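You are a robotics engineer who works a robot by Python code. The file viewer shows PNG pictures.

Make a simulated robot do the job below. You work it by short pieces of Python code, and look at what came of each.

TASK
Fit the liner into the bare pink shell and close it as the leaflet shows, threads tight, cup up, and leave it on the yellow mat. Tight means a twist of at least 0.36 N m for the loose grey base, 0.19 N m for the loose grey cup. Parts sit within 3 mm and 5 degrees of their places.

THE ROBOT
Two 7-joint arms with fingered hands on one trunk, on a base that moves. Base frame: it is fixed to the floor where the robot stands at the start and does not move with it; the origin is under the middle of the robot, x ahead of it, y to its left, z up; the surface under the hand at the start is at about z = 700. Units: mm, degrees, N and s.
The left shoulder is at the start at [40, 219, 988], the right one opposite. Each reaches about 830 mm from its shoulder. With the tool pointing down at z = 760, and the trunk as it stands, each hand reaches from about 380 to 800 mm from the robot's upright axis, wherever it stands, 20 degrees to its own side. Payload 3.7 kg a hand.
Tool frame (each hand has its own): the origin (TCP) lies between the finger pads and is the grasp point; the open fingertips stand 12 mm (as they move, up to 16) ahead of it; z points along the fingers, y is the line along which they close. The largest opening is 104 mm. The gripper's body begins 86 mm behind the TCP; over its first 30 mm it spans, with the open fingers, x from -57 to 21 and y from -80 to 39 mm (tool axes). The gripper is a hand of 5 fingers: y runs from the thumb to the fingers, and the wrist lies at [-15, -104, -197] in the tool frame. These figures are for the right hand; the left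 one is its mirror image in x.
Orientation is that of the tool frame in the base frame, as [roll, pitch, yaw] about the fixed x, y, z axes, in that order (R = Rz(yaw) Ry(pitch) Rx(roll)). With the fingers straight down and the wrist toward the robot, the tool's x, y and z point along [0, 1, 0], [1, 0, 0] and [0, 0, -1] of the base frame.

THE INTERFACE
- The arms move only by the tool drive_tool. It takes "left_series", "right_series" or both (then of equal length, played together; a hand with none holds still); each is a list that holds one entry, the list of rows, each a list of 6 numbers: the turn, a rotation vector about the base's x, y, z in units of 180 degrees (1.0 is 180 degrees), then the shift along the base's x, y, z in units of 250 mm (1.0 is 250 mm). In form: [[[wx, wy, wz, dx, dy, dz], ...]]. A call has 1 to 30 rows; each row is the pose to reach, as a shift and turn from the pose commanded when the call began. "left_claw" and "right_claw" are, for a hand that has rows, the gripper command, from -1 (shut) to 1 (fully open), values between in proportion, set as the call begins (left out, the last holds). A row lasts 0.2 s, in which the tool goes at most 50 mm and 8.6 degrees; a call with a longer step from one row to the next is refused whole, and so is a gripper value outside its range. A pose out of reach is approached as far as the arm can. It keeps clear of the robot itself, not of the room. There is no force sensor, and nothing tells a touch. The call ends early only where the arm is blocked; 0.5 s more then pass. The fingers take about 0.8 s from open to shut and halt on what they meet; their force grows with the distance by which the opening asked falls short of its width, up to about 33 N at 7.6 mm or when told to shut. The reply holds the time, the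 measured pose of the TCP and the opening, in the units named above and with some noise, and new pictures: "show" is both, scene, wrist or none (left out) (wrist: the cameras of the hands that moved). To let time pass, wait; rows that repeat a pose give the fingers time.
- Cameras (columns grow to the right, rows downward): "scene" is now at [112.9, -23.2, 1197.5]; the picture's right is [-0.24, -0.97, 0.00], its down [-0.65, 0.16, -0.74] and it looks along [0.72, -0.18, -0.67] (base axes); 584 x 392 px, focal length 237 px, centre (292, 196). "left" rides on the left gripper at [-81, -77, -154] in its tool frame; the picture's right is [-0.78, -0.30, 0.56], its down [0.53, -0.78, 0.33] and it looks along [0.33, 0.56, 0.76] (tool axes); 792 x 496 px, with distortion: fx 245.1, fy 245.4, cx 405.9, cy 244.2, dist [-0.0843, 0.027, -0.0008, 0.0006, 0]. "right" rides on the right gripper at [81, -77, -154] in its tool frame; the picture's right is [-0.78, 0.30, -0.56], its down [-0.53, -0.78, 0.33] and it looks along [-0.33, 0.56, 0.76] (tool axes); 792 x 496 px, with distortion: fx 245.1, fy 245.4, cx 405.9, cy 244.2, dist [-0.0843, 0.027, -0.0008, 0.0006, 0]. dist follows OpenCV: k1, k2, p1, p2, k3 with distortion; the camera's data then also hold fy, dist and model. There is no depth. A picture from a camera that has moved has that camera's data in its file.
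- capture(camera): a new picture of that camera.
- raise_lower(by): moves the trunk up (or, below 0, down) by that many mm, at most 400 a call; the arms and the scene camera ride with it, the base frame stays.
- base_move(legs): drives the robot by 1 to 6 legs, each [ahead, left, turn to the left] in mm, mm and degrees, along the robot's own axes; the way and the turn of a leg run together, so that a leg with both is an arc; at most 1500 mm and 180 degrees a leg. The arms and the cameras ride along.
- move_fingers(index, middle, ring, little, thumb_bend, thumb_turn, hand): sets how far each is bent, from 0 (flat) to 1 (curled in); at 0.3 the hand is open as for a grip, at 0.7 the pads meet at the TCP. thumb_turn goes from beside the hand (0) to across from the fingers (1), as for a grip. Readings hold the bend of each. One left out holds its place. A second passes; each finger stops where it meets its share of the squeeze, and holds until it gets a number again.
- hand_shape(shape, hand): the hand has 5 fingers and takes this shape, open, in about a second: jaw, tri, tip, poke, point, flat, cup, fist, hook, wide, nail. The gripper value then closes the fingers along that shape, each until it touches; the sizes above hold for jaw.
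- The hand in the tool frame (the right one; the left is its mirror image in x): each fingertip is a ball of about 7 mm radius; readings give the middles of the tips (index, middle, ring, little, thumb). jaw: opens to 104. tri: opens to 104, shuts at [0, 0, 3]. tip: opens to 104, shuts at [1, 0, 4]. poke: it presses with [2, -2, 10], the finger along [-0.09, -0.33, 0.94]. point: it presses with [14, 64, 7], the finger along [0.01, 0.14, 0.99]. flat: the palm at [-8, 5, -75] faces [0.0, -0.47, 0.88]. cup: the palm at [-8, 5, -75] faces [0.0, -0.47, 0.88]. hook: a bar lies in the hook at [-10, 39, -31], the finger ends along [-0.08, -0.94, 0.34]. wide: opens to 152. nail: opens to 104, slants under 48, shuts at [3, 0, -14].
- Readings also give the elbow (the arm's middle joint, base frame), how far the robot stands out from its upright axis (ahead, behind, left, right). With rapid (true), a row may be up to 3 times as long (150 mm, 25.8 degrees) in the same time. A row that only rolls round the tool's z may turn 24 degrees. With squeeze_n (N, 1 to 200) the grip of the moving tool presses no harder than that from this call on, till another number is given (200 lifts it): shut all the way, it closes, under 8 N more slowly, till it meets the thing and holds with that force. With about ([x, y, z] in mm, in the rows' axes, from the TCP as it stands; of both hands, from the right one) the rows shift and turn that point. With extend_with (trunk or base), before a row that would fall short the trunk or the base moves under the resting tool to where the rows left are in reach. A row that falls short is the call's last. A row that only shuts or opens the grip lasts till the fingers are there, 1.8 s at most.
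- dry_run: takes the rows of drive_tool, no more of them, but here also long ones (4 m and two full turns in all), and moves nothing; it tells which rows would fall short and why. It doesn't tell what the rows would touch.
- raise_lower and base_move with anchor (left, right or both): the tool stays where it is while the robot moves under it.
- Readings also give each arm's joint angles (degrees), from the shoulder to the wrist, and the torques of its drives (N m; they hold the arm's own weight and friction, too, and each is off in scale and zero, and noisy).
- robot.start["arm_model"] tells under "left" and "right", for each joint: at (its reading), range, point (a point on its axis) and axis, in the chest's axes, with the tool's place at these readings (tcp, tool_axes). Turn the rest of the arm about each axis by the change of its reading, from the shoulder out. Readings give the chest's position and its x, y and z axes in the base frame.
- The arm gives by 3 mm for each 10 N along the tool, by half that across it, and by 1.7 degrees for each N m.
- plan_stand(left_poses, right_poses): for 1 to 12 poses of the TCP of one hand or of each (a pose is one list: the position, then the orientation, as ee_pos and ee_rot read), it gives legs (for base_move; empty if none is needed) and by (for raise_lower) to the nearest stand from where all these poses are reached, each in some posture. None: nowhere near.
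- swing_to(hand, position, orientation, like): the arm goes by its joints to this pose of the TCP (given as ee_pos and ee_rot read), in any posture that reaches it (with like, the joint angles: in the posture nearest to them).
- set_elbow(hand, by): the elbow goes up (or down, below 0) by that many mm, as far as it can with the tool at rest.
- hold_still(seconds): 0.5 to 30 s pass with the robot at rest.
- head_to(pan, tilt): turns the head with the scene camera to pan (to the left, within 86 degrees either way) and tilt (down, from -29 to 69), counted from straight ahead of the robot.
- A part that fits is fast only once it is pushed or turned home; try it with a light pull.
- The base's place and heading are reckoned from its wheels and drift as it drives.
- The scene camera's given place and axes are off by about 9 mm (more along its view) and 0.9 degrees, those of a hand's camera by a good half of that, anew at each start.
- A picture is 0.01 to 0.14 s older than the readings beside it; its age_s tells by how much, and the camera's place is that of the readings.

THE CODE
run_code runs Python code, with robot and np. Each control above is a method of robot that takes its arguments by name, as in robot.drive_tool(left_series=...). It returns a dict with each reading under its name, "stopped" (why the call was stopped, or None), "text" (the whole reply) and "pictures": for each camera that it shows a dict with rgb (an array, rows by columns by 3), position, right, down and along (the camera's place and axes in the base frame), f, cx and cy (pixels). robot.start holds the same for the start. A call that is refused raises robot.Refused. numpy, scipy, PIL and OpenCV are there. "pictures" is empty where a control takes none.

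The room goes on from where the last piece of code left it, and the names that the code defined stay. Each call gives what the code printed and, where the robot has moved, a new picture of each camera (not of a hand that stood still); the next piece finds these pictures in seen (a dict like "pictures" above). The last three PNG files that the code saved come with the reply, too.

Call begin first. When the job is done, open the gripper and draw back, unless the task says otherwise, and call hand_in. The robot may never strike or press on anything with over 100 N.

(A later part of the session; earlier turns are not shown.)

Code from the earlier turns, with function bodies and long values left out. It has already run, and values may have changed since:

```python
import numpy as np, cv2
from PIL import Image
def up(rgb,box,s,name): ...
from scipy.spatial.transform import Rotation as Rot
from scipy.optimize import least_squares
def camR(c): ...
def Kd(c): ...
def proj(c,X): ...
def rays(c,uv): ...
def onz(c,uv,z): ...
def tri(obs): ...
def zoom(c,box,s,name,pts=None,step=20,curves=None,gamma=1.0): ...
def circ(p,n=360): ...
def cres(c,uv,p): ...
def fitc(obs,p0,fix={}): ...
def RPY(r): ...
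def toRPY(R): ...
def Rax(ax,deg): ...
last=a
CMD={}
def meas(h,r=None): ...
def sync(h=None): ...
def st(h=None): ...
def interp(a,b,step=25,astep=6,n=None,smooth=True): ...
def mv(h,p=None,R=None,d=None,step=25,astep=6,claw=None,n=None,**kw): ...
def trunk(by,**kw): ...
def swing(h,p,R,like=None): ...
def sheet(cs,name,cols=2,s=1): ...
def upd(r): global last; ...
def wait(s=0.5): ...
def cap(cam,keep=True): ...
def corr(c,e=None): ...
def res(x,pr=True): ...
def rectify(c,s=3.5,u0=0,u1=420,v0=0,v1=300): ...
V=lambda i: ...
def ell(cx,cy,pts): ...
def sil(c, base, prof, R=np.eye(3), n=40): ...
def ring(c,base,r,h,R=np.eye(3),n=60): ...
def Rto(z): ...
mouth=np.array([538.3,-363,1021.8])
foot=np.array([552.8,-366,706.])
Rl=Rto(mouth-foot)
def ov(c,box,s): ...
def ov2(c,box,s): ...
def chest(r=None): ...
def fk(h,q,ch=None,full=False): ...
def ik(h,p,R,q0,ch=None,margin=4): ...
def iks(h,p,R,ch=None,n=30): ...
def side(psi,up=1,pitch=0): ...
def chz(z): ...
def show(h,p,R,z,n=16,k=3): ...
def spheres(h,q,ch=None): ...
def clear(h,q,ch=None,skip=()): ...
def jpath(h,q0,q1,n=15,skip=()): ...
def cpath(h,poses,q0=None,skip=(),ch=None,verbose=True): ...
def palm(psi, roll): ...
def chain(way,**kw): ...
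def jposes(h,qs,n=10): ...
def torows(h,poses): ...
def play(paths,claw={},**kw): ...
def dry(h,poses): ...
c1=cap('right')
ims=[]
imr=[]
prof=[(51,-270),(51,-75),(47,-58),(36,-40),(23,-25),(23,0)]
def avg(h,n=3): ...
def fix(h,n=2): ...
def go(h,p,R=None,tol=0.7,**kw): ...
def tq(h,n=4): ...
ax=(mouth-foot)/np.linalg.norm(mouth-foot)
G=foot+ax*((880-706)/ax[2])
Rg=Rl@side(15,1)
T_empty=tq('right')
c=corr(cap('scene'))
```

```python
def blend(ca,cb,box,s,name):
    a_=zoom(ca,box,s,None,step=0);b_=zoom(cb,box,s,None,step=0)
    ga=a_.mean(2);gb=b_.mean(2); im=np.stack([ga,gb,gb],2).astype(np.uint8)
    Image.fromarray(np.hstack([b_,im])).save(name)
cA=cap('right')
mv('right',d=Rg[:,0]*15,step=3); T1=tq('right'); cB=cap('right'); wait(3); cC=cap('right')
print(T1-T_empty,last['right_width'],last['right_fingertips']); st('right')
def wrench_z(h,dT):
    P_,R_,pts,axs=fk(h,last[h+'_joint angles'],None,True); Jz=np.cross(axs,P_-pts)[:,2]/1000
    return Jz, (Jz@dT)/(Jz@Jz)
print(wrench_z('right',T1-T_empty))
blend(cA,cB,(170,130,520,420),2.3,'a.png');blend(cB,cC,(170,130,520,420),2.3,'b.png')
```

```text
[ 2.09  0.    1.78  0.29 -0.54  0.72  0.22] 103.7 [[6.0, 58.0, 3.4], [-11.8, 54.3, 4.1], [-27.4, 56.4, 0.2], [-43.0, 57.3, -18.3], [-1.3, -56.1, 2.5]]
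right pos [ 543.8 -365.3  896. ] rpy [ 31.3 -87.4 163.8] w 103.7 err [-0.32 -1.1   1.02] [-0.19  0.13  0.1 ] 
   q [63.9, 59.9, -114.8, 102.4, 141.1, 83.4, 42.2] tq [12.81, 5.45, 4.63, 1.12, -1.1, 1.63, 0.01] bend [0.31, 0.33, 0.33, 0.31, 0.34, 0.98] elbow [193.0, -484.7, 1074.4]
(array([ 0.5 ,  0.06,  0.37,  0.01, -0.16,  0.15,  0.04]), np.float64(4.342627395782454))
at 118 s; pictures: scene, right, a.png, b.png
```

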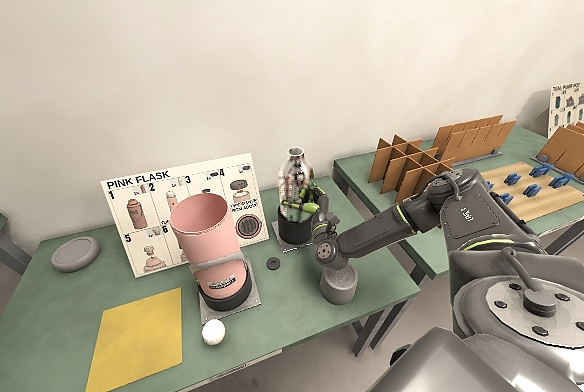

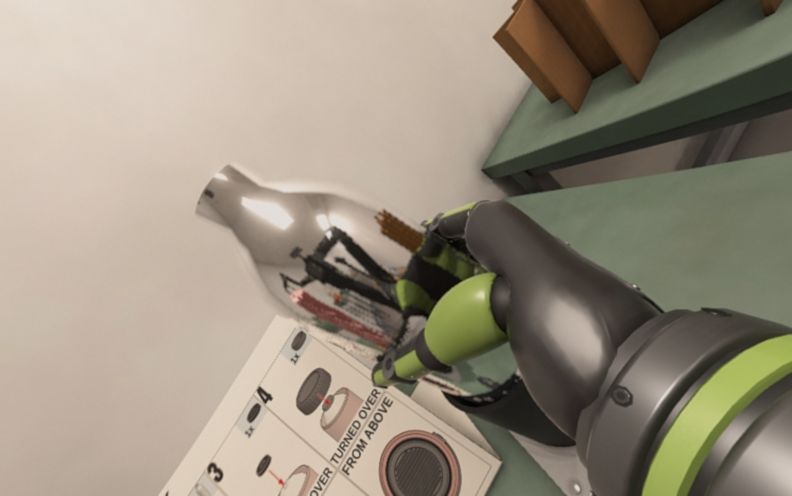

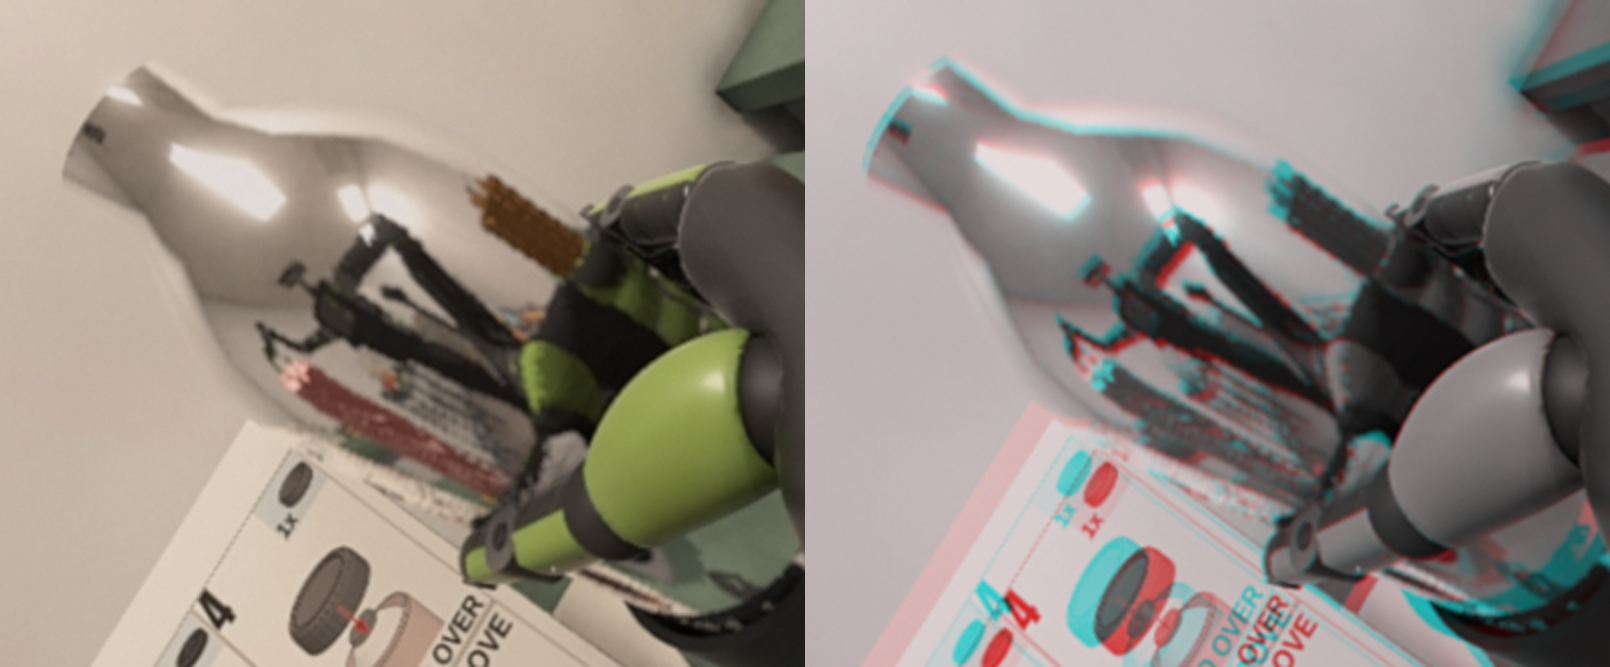

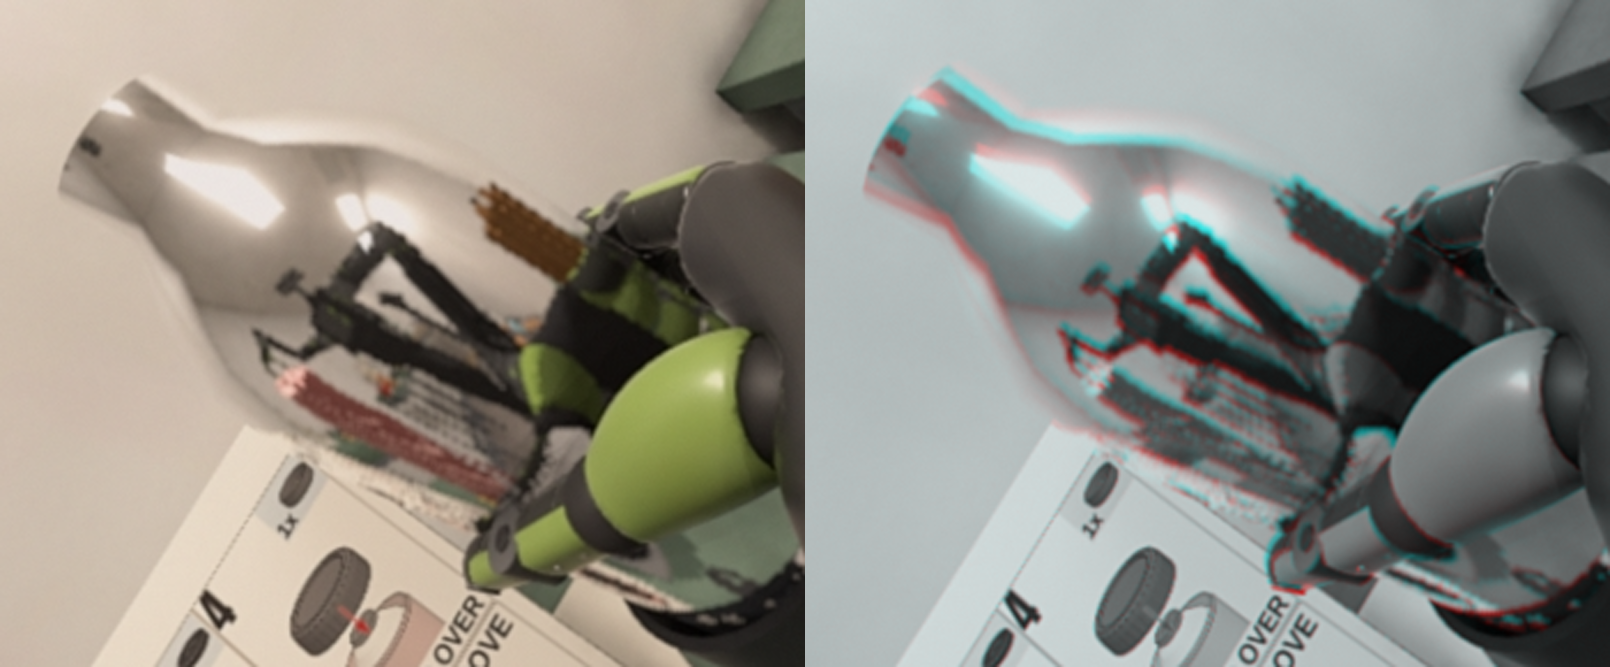

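```python
def track(ca,cb,box,rad=25):
    x0,y0,x1,y1=box; ga=cv2.GaussianBlur(ca['rgb'].mean(2).astype(np.float32),(0,0),0.8); gb=cv2.GaussianBlur(cb['rgb'].mean(2).astype(np.float32),(0,0),0.8)
    X0=max(0,x0-rad);Y0=max(0,y0-rad)
    m=cv2.matchTemplate(gb[Y0:y1+rad,X0:x1+rad],ga[y0:y1,x0:x1],cv2.TM_CCOEFF_NORMED); _,v,_,(i,j)=cv2.minMaxLoc(m)
    def sp(a,b,c): return 0.5*(a-c)/(a-2*b+c)
    dx=sp(*m[j,i-1:i+2]) if 0<i<m.shape[1]-1 else 0; dy=sp(*m[j-1:j+2,i]) if 0<j<m.shape[0]-1 else 0
    return np.array([X0+i+dx-x0,Y0+j+dy-y0,v])
print(track(cC,cA,(188,155,260,235)),track(cC,cB,(188,155,260,235)))
for i in range(5):
    wait(2); c=cap('right',0); print(last['time'],track(cC,c,(188,155,260,235)),track(cC,c,(368,350,400,392)),last['right_width'],last['right_bend'],last['right_fingertips'])
blend(cC,c,(170,130,520,420),2.3,'a.png')
```

```text
[ 0.88 -8.97  0.97] [ 2.17 -5.39  0.99]
119.7 [-0.84 -1.69  1.  ] [-1.33 -0.28  0.95] 96.3 [0.31, 0.33, 0.33, 0.31, 0.36, 0.98] [[5.6, 56.5, 4.2], [-12.7, 53.7, 5.3], [-27.6, 55.1, 1.7], [-43.0, 57.3, -18.3], [-0.9, -56.2, 2.0]]
121.7 [-0.85 -1.67  1.  ] [-1.33 -0.28  0.95] 96.3 [0.31, 0.33, 0.33, 0.31, 0.36, 0.98] [[5.6, 56.5, 4.2], [-12.7, 53.7, 5.3], [-27.6, 55.1, 1.7], [-43.0, 57.3, -18.3], [-0.9, -56.2, 2.0]]
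123.7 [-0.87 -1.66  1.  ] [-1.34 -0.28  0.95] 96.3 [0.31, 0.33, 0.33, 0.31, 0.36, 0.98] [[5.6, 56.5, 4.2], [-12.7, 53.7, 5.3], [-27.6, 55.1, 1.7], [-43.0, 57.3, -18.3], [-0.9, -56.2, 2.0]]
125.7 [-0.86 -1.67  1.  ] [-1.34 -0.28  0.95] 96.3 [0.31, 0.33, 0.33, 0.31, 0.36, 0.98] [[5.6, 56.5, 4.2], [-10.6, 53.8, 5.1], [-27.6, 55.1, 1.7], [-43.0, 57.3, -18.3], [-0.9, -56.2, 2.0]]
127.7 [-0.86 -1.67  1.  ] [-1.34 -0.28  0.95] 96.3 [0.31, 0.33, 0.33, 0.31, 0.36, 0.98] [[5.6, 56.5, 4.2], [-12.2, 53.9, 4.9], [-27.6, 55.1, 1.7], [-43.0, 57.3, -18.3], [-0.9, -56.2, 2.0]]
at 128 s; pictures: scene, right, a.png
```

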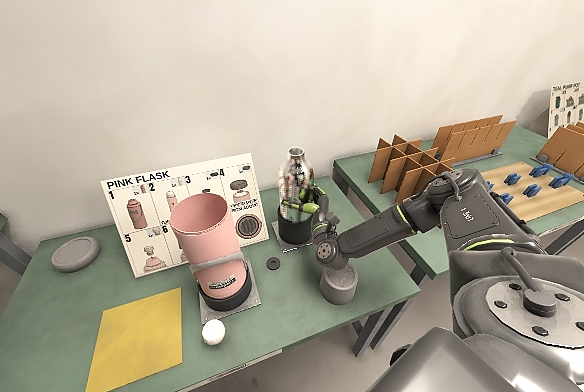

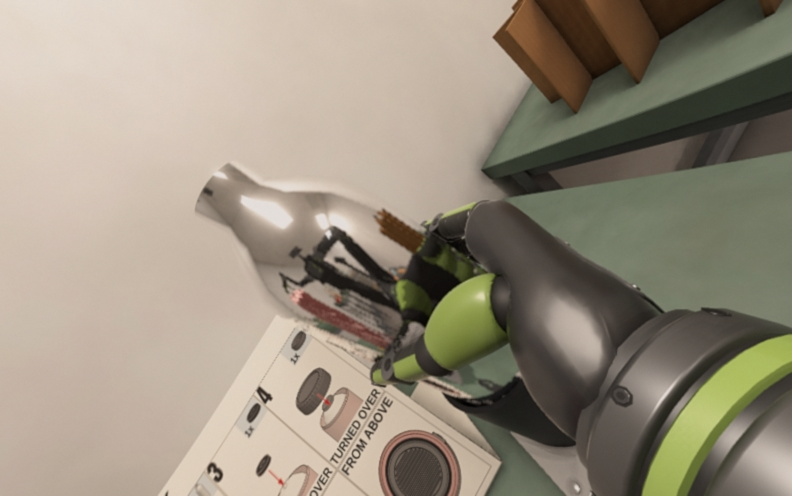

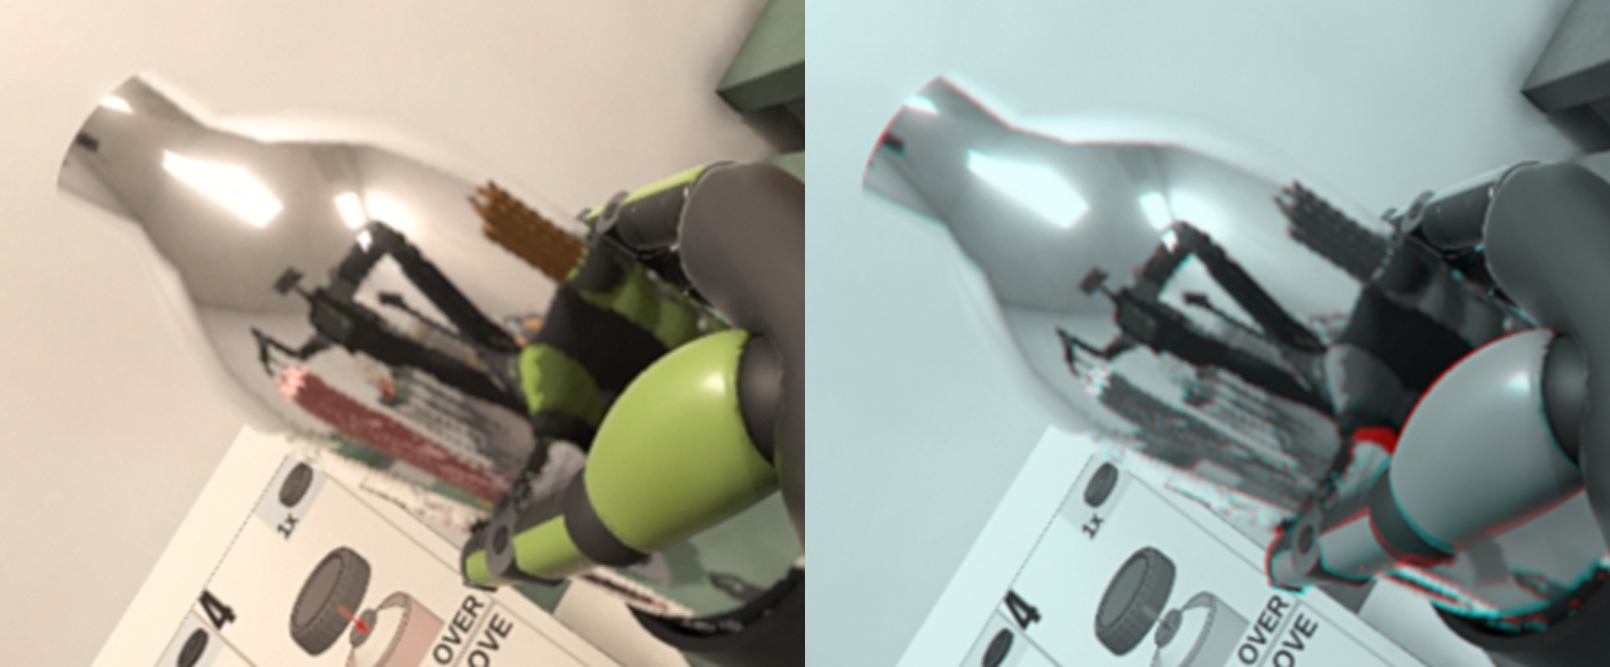

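```python
p0,R0_=CMD['right']
up_pose=(np.array([546,-365,1010.]),R0_)
path=interp(CMD['right'],up_pose,step=8)
cpath('right',path,skip=('liner',)); print(dry('right',[up_pose]))
cD=cap('right',0)
r=play({'right':path}); wait(1); st('right'); c=cap('right'); print(track(cD,c,(188,155,260,235)))
cs=cap('scene')
zoom(cs,(230,70,390,270),5,'a.png')
```

```text
right end q [  77.   71. -110.  118.  150.   78.   28.] margin (14, 5) ikerr 0.001 {'liner': (58, 'wrist'), 'cup': (33, 'fore')}
every row is in reach
right pos [ 545.7 -365.2 1010.3] rpy [ 31.3 -87.4 163.8] w 96.4 err [-0.3 -0.2  0.3] [-0.19  0.13  0.1 ] 
   q [77.2, 70.8, -110.6, 118.4, 150.1, 78.1, 27.5] tq [11.86, 2.37, 6.11, 1.35, -1.34, 1.09, 0.05] bend [0.31, 0.34, 0.34, 0.31, 0.34, 0.98] elbow [158.4, -510.8, 1119.1]
[-1.25  8.41  0.86]
at 132 s; pictures: scene, right, a.png
```

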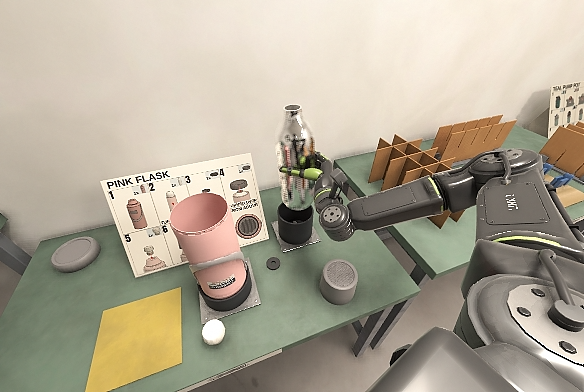

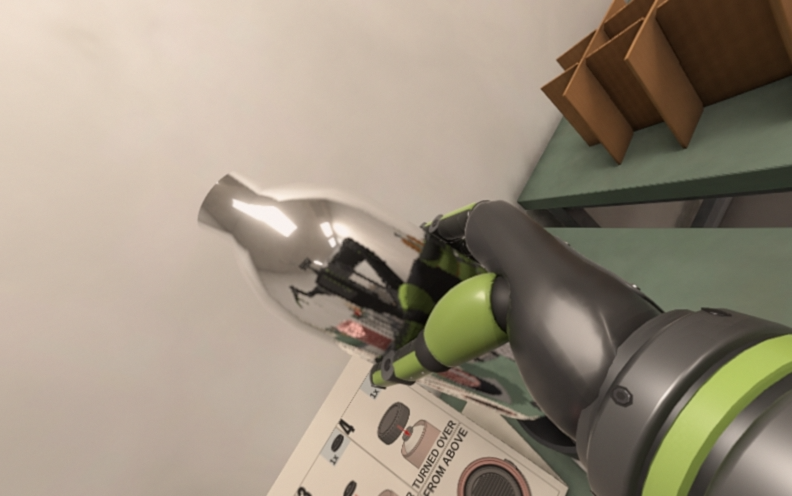

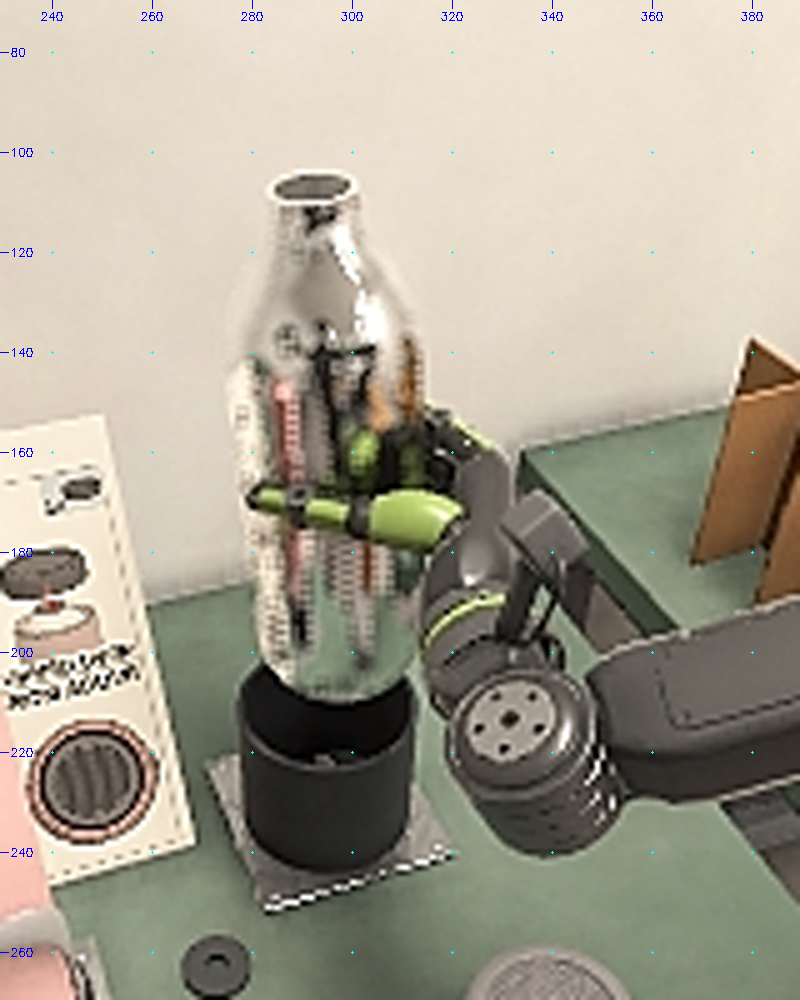

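```python
cE=c
for i in range(3):
    wait(2); c=cap('right',0); print(last['time'],track(cE,c,(192,165,265,245)),track(cE,c,(368,350,400,392)),last['right_width'],last['right_bend'],last['right_fingertips'])
blend(cA,c,(170,130,620,470),1.8,'a.png')
zoom(c,(170,140,420,400),4,'b.png')
cl_=cap('left')
```

```text
134.3 [0.   0.01 1.  ] [-0.    0.02  1.  ] 96.4 [0.31, 0.34, 0.34, 0.31, 0.34, 0.98] [[5.9, 56.9, 3.0], [-12.2, 53.9, 4.9], [-27.5, 53.9, 0.4], [-43.0, 57.3, -18.3], [-1.4, -57.5, 1.3]]
136.3 [ 0.18 -0.65  1.  ] [0.14 0.08 1.  ] 96.4 [0.31, 0.34, 0.34, 0.31, 0.34, 0.98] [[5.9, 56.9, 3.0], [-12.2, 53.9, 4.9], [-28.2, 54.0, 2.0], [-43.0, 57.3, -18.3], [-1.4, -57.5, 1.3]]
138.3 [0.13 2.51 0.99] [0.47 0.17 0.99] 97.4 [0.31, 0.34, 0.34, 0.31, 0.34, 0.98] [[5.4, 56.2, 3.2], [-12.2, 53.2, 6.3], [-28.2, 54.2, 1.3], [-43.0, 57.3, -18.3], [-1.4, -57.5, 1.3]]
at 138 s; pictures: scene, a.png, b.png
```

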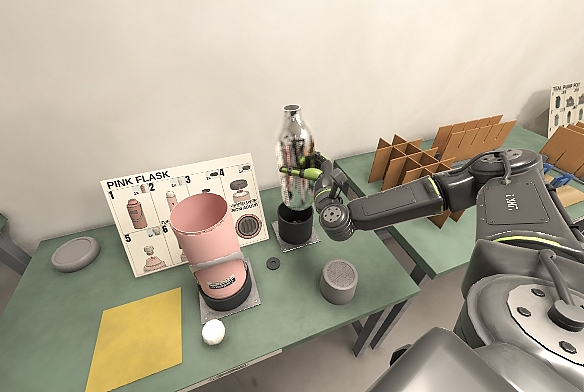

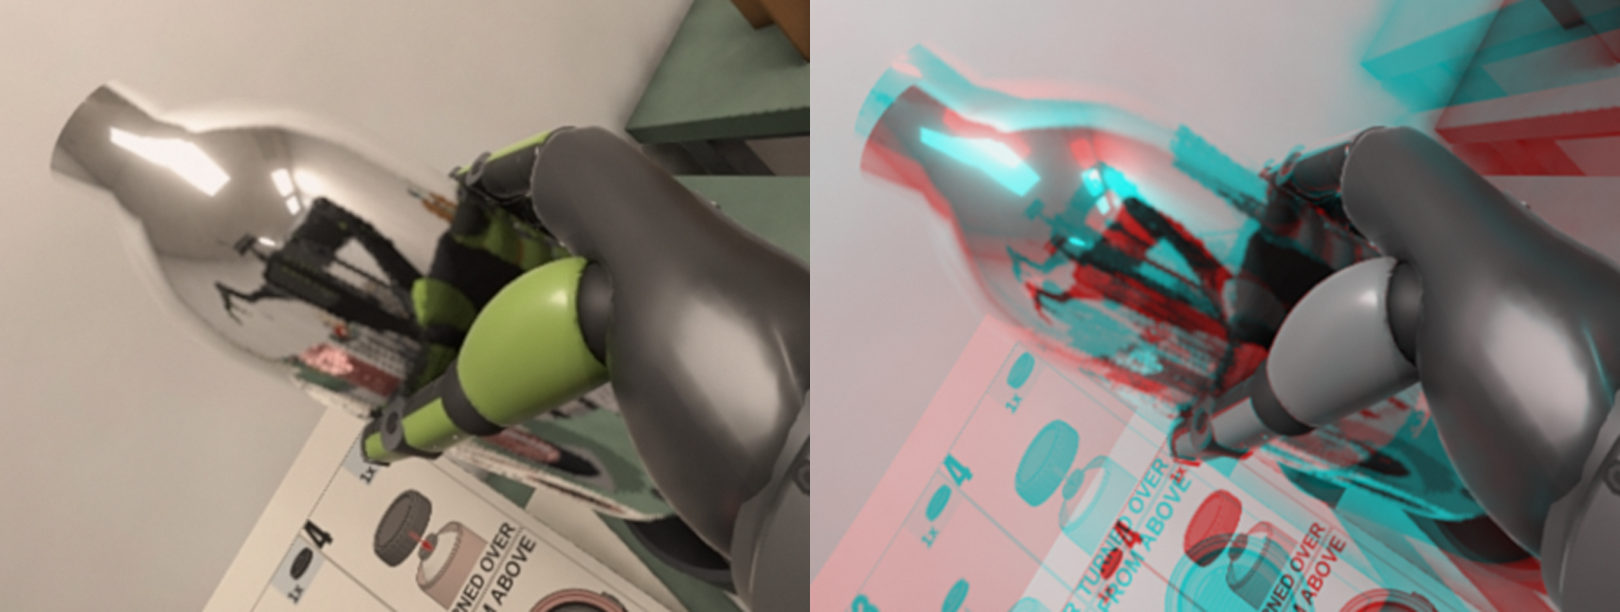

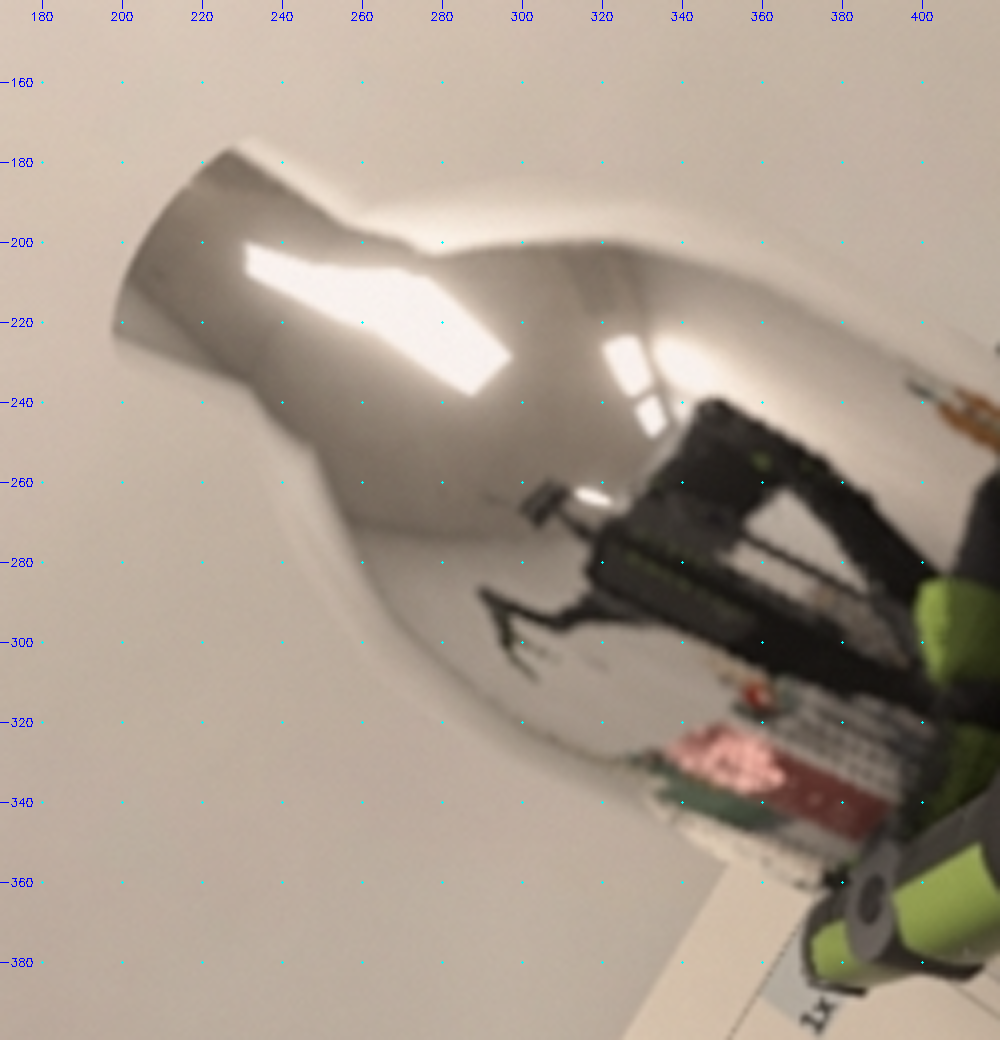

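```python
cs=cap('scene'); cr_=cap('right')
def lprof(R=50.,L=310,dome=45):
    t=np.linspace(0,np.pi/2,12)
    return [(R*np.sin(a),-L+dome*(1-np.cos(a))) for a in t]+[(R,-75),(R-4,-58),(36,-40),(23,-25),(23,0)]
LP=lprof()
p,R=meas('right')
def ringres(c,uv,base,Rm,r,h):
    pts=ring(c,base,r,h,Rm,720); return np.array([np.linalg.norm(pts-u,axis=1).min() for u in np.array(uv,float)])
def f(x): return np.r_[proj(corr(cs),x[:3])[0]-[292.2,107.2],ringres(corr(cr_),[(197.5,222),(201,209),(208,196.5),(217,186),(227,177)],x[:3],Rto(x[:3]-(p+R@[0,0,4])),23,0)]
r=least_squares(f,p+R@[140,-10,0],diff_step=1e-3); m=r.x; print(m,R.T@(m-p),r.fun)
Rm=Rto(m-(p+R@[0,-1,4])); print('axis',Rm[:,2],R.T@Rm[:,2],'tip',m-Rm[:,2]*315)
zoom(cs,(230,80,390,260),5,'a.png',curves=[sil(corr(cs),m,LP,Rm),ring(corr(cs),m,23,0,Rm,30)])
zoom(cr_,(170,140,620,470),3,'b.png',curves=[sil(corr(cr_),m,LP,Rm),ring(corr(cr_),m,23,0,Rm,30)])
```

```text
[ 537.05 -351.25 1155.86] [145.86 -12.29   0.93] [2.53 1.34 4.1  2.37 4.23 1.62 4.34]
axis [-0.08  0.08  0.99] [ 1.   -0.08 -0.02] tip [ 563.42 -376.95  843.02]
at 138 s; pictures: a.png, b.png
```

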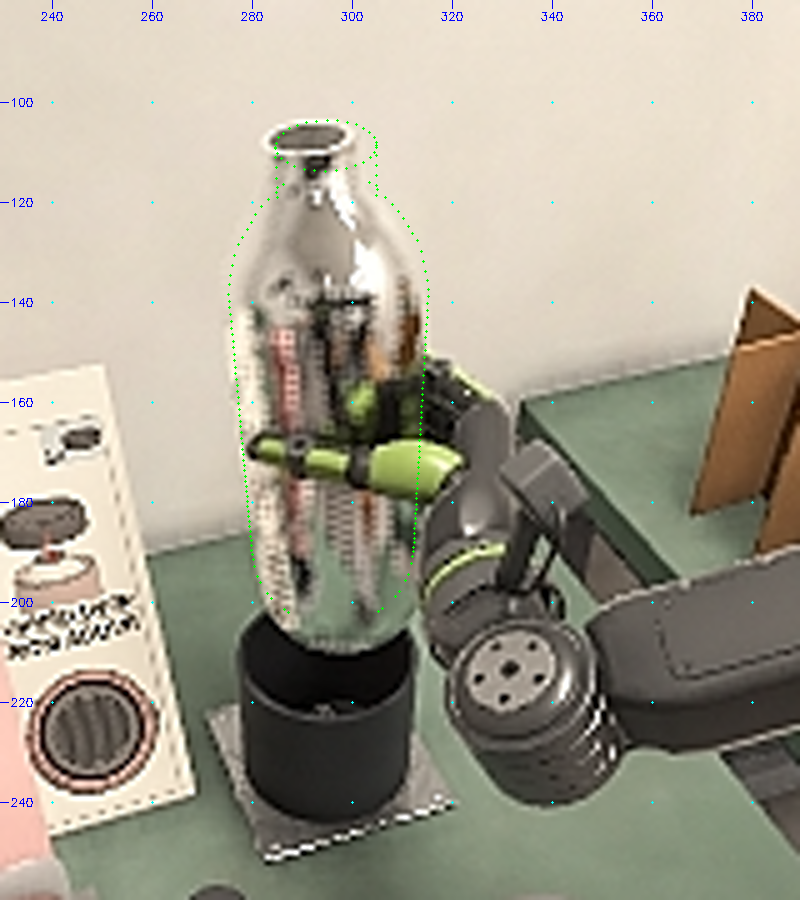

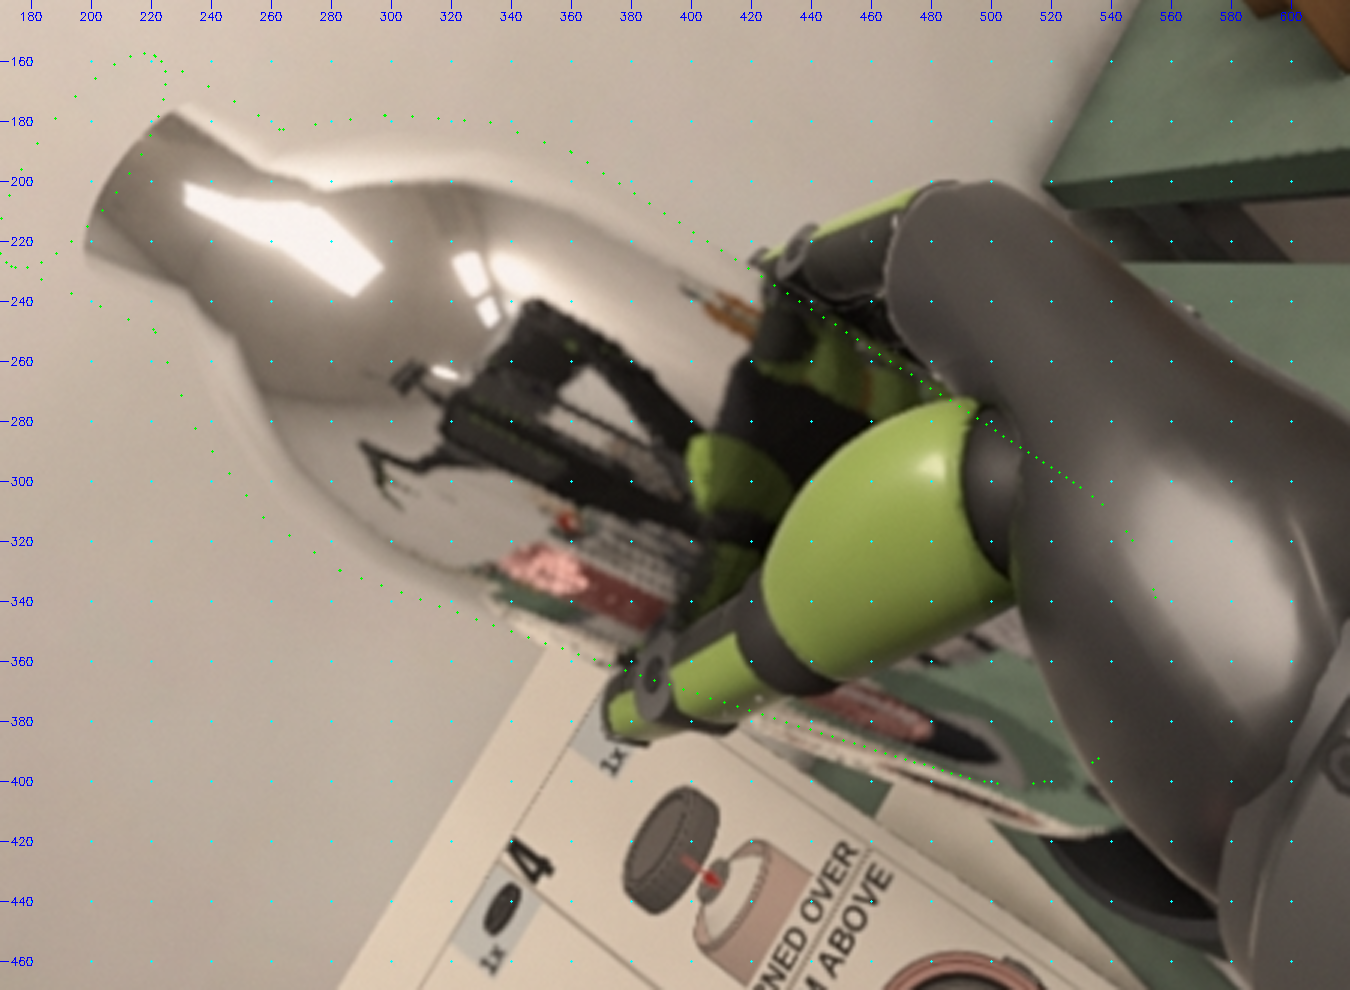

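```python
def silres(c,uv,base,Rm,prof,tr=(30,900)):
    # signed miss distance (mm) of each pixel's ray from a solid body of revolution (profile from bottom to top)
    pr=np.array(prof,float); pr=np.vstack([[0,pr[0,1]],pr,[0,pr[-1,1]]]) 
    A=pr[:-1];B=pr[1:];D=B-A;L2=(D**2).sum(1); k=L2>1e-9;A=A[k];D=D[k];L2=L2[k]
    o=Rm.T@(c['position']-np.array(base,float)); out=[]
    def sd(X):
        q=np.c_[np.hypot(X[:,0],X[:,1]),X[:,2]]
        t=np.clip(((q[:,None]-A)*D).sum(2)/L2,0,1); E=q[:,None]-A-t[...,None]*D; d=np.linalg.norm(E,axis=2); j=d.argmin(1); i=np.arange(len(q))
        s=np.sign(E[i,j,0]*D[j,1]-E[i,j,1]*D[j,0]); return d[i,j]*np.where(s==0,1,s)
    for v in rays(c,uv)@Rm:
        ts=np.arange(tr[0],tr[1],4.); d=sd(o+ts[:,None]*v); t0=ts[d.argmin()]
        ts=np.arange(t0-4,t0+4,0.1); out.append(sd(o+ts[:,None]*v).min())
    return np.array(out)
csc=corr(cs);crc=corr(cr_)
def Rxy(a,b): return Rto([a,b,1])
def f(x):
    Rm=Rxy(x[3],x[4]); m=x[:3]
    return np.r_[(proj(csc,m)[0]-[291,107])*2,
      silres(crc,[(197.5,222),(201,209),(208,196.5),(217,186),(227,177),(340,349),(360,360),(430,385),(470,403),(500,414),(520,418.5),(540,417),(440,240)],m,Rm,LP),
      silres(csc,[(275.5,145),(278,165),(281,190),(286,204),(297,210.3),(307,208),(314,150),(313.5,140)],m,Rm,LP)*0.5]
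r=least_squares(f,np.r_[p+R@[137,-10,10],0,0.08],x_scale=[1,1,1,.01,.01],loss='soft_l1',diff_step=None,jac='3-point'); m=r.x[:3];Rm=Rxy(*r.x[3:]); print(m,R.T@(m-p),r.fun)
print('axis',Rm[:,2],R.T@Rm[:,2],'tip',m-Rm[:,2]*310)
zoom(cs,(230,80,390,260),5,'a.png',curves=[sil(corr(cs),m,LP,Rm),ring(corr(cs),m,23,0,Rm,30)])
zoom(cr_,(170,140,620,470),3,'b.png',curves=[sil(corr(cr_),m,LP,Rm),ring(corr(cr_),m,23,0,Rm,30)])
```

```text
[ 558.9  -356.12 1150.28] [139.28  -2.03  20.52] [ 0.2   0.96 -0.2  -0.29 -0.36 -0.49 -0.29  0.25  1.7  -0.26  1.41  1.2  -0.27 -1.64  2.03 -0.76 -0.34  0.44 -0.87  0.04 -0.06  0.38  0.09]
axis [0.08 0.04 1.  ] [0.99 0.   0.12] tip [ 535.09 -369.64  841.5 ]
at 138 s; pictures: a.png, b.png
```

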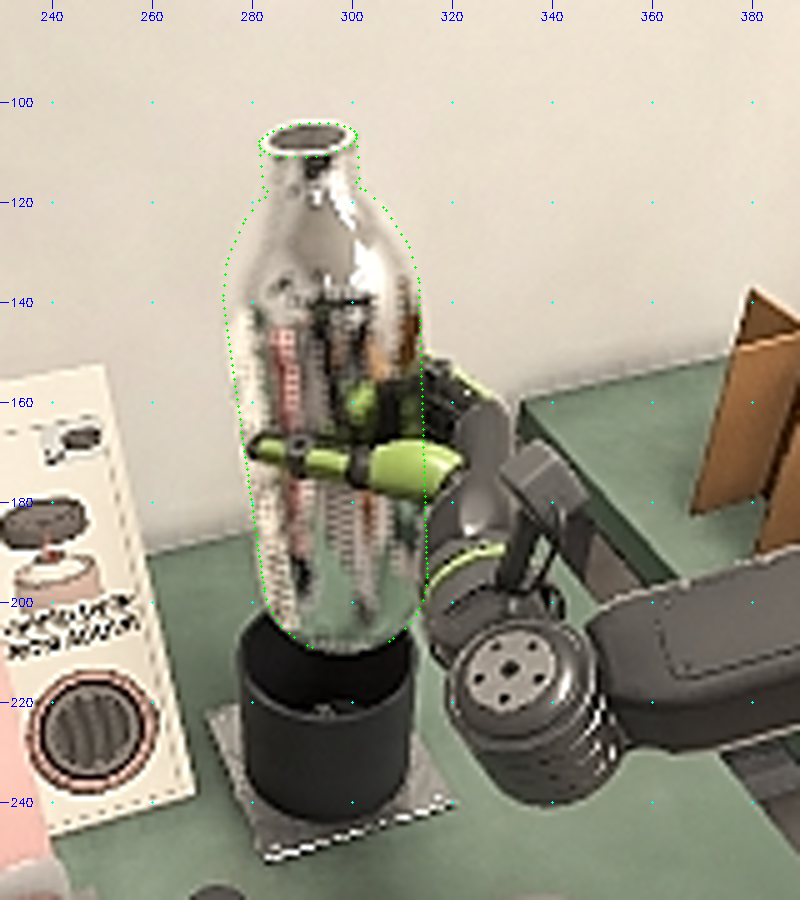

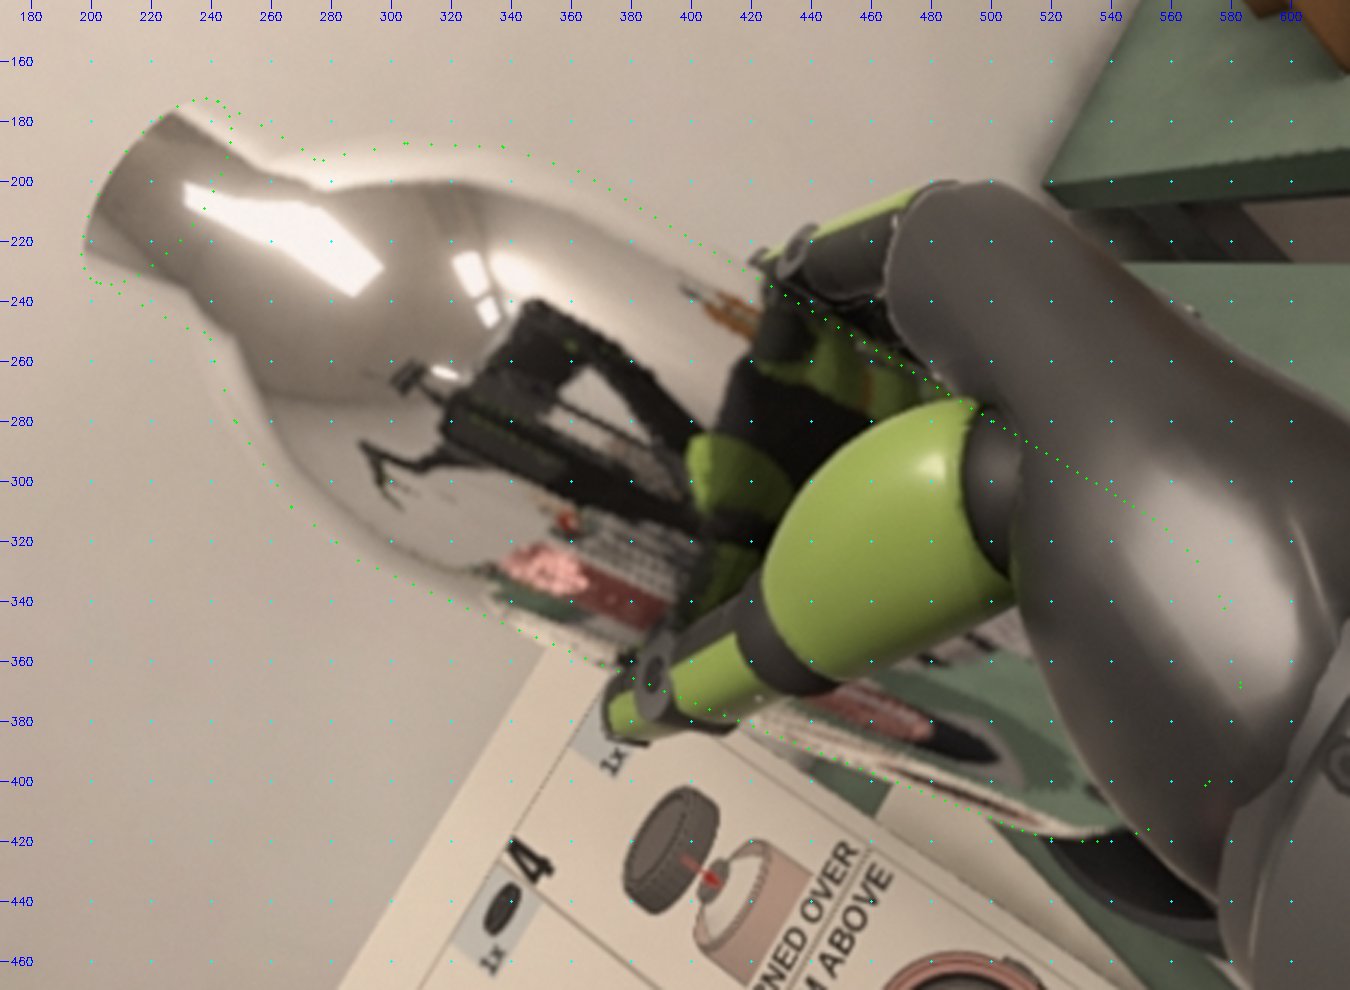

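```python
fix('right'); p,R=CMD['right']
mt=R.T@(m-p); at=R.T@Rm[:,2]
Rn=Rm.T@R
def tool_for(mouth_pos,Rt): return np.array(mouth_pos,float)-Rt@mt
cF=cap('right',0); print(track(cr_,cF,(192,165,265,245)))
go('right',tool_for([552.5,-366,1140],Rn),Rn,step=4,astep=1.5)
c=cap('right',0); print(track(cr_,c,(192,165,265,245)))
r=mv('right',tool_for([552.5,-366,1075],Rn),Rn,step=5); st('right')
c=cap('right',0); print(track(cr_,c,(192,165,265,245)))
print(clear('right',last['right_joint angles']))
cs=corr(cap('scene'));p,R=meas('right')
zoom(cs,(230,100,390,280),5,'a.png',curves=[sil(cs,p+R@mt,LP,Rto(R@at))])
```

```text
[ 0.01 -0.01  1.  ]
[1.89 1.33 0.96]
right pos [ 550.8 -367.1  935.7] rpy [   1.1  -82.9 -166.2] w 103.4 err [0.7  1.85 1.5 ] [-0.06  0.01 -0.12] 
   q [66.8, 62.2, -113.1, 105.2, 140.5, 83.2, 43.2] tq [12.73, 4.79, 5.12, 0.98, -1.1, 1.53, 0.03] bend [0.31, 0.33, 0.34, 0.31, 0.34, 0.98] elbow [188.8, -492.3, 1083.1]
[2.23 1.87 0.95]
{'table': (142, 'fore'), 'leaf': (149, 'thumb'), 'shell': (145, 'thumb'), 'liner': (-28, 'palm'), 'cup': (58, 'fore'), 'stopper': (268, 'fore'), 'base': (623, 'thumb')}
at 148 s; pictures: scene, right, a.png
```

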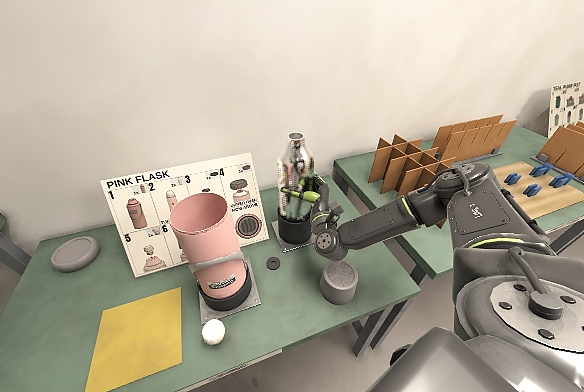

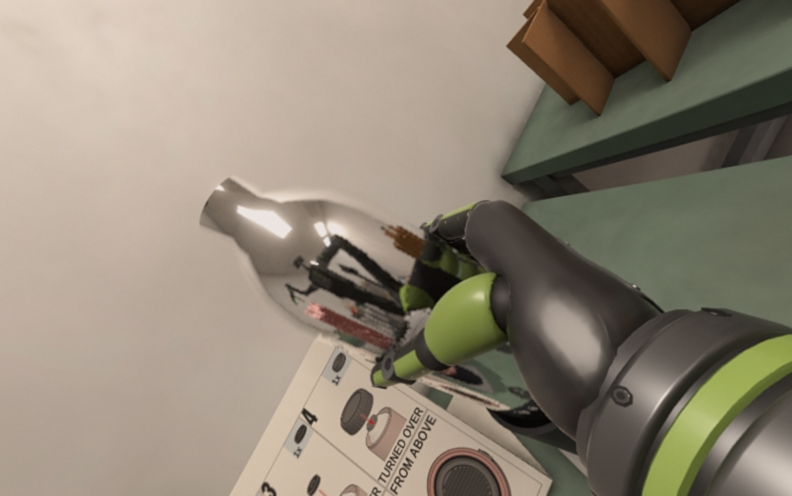

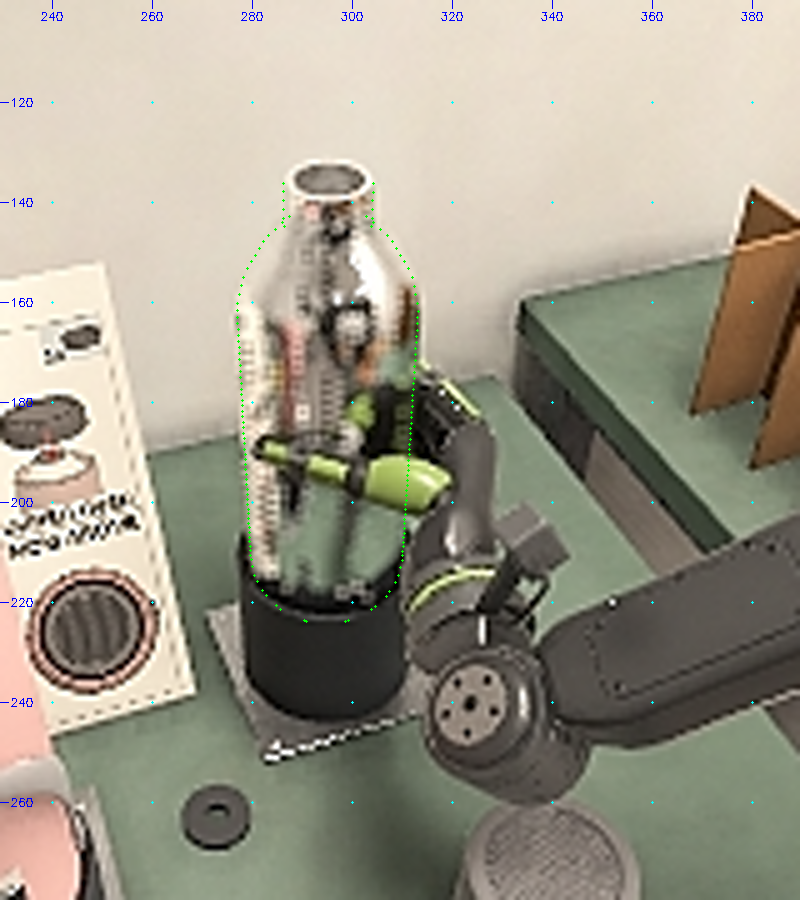

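```python
P_,R_,pts,axs=fk('right',last['right_joint angles'],None,True); print(pts[5],axs[5],P_-p)
Rw=Rto(axs[5]); w=pts[5]
cur=[ring(cs,w,38,h,Rw,50) for h in(-50,50)]
zoom(cs,(290,190,410,300),8,'a.png',curves=cur,pts=proj(cs,pts[3:]))
for psi in (15,0,-15,-25):
    Rt=Rax('z',psi-15)@Rn
    path=interp(CMD['right'],(tool_for([552.5,-366,1075],Rt),Rt))+interp((tool_for([552.5,-366,1075],Rt),Rt),(tool_for([552.5,-366,1022],Rt),Rt))
    cpath('right',path,skip=('liner',))
```

```text
[ 333.99 -316.91  896.74] [-0.16 -0.61 -0.77] [-2.59 -0.4   1.18]
right end q [  61.   56. -114.   95.  138.   85.   50.] margin (23, 5) ikerr 0.0 {'table': (87, 'fore'), 'liner': (51, 'wrist'), 'cup': (3, 'fore')}
right end q [  59.   49. -110.   94.  150.   99.   43.] margin (12, 5) ikerr 0.001 {'table': (87, 'fore'), 'liner': (51, 'wrist'), 'cup': (20, 'fore')}
right end q [ 47.  41. -88.  88. 149. 107.  30.] margin (6, 6) ikerr 0.001 {'table': (87, 'fore'), 'leaf': (88, 'thumb'), 'shell': (52, 'fore'), 'liner': (51, 'wrist'), 'cup': (47, 'fore')}
right end q [ 35.  32. -65.  81. 136. 107.  18.] margin (5, 6) ikerr 0.001 {'table': (87, 'fore'), 'leaf': (77, 'thumb'), 'shell': (15, 'fore'), 'liner': (51, 'wrist'), 'cup': (47, 'fore')}
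at 148 s; pictures: a.png
```

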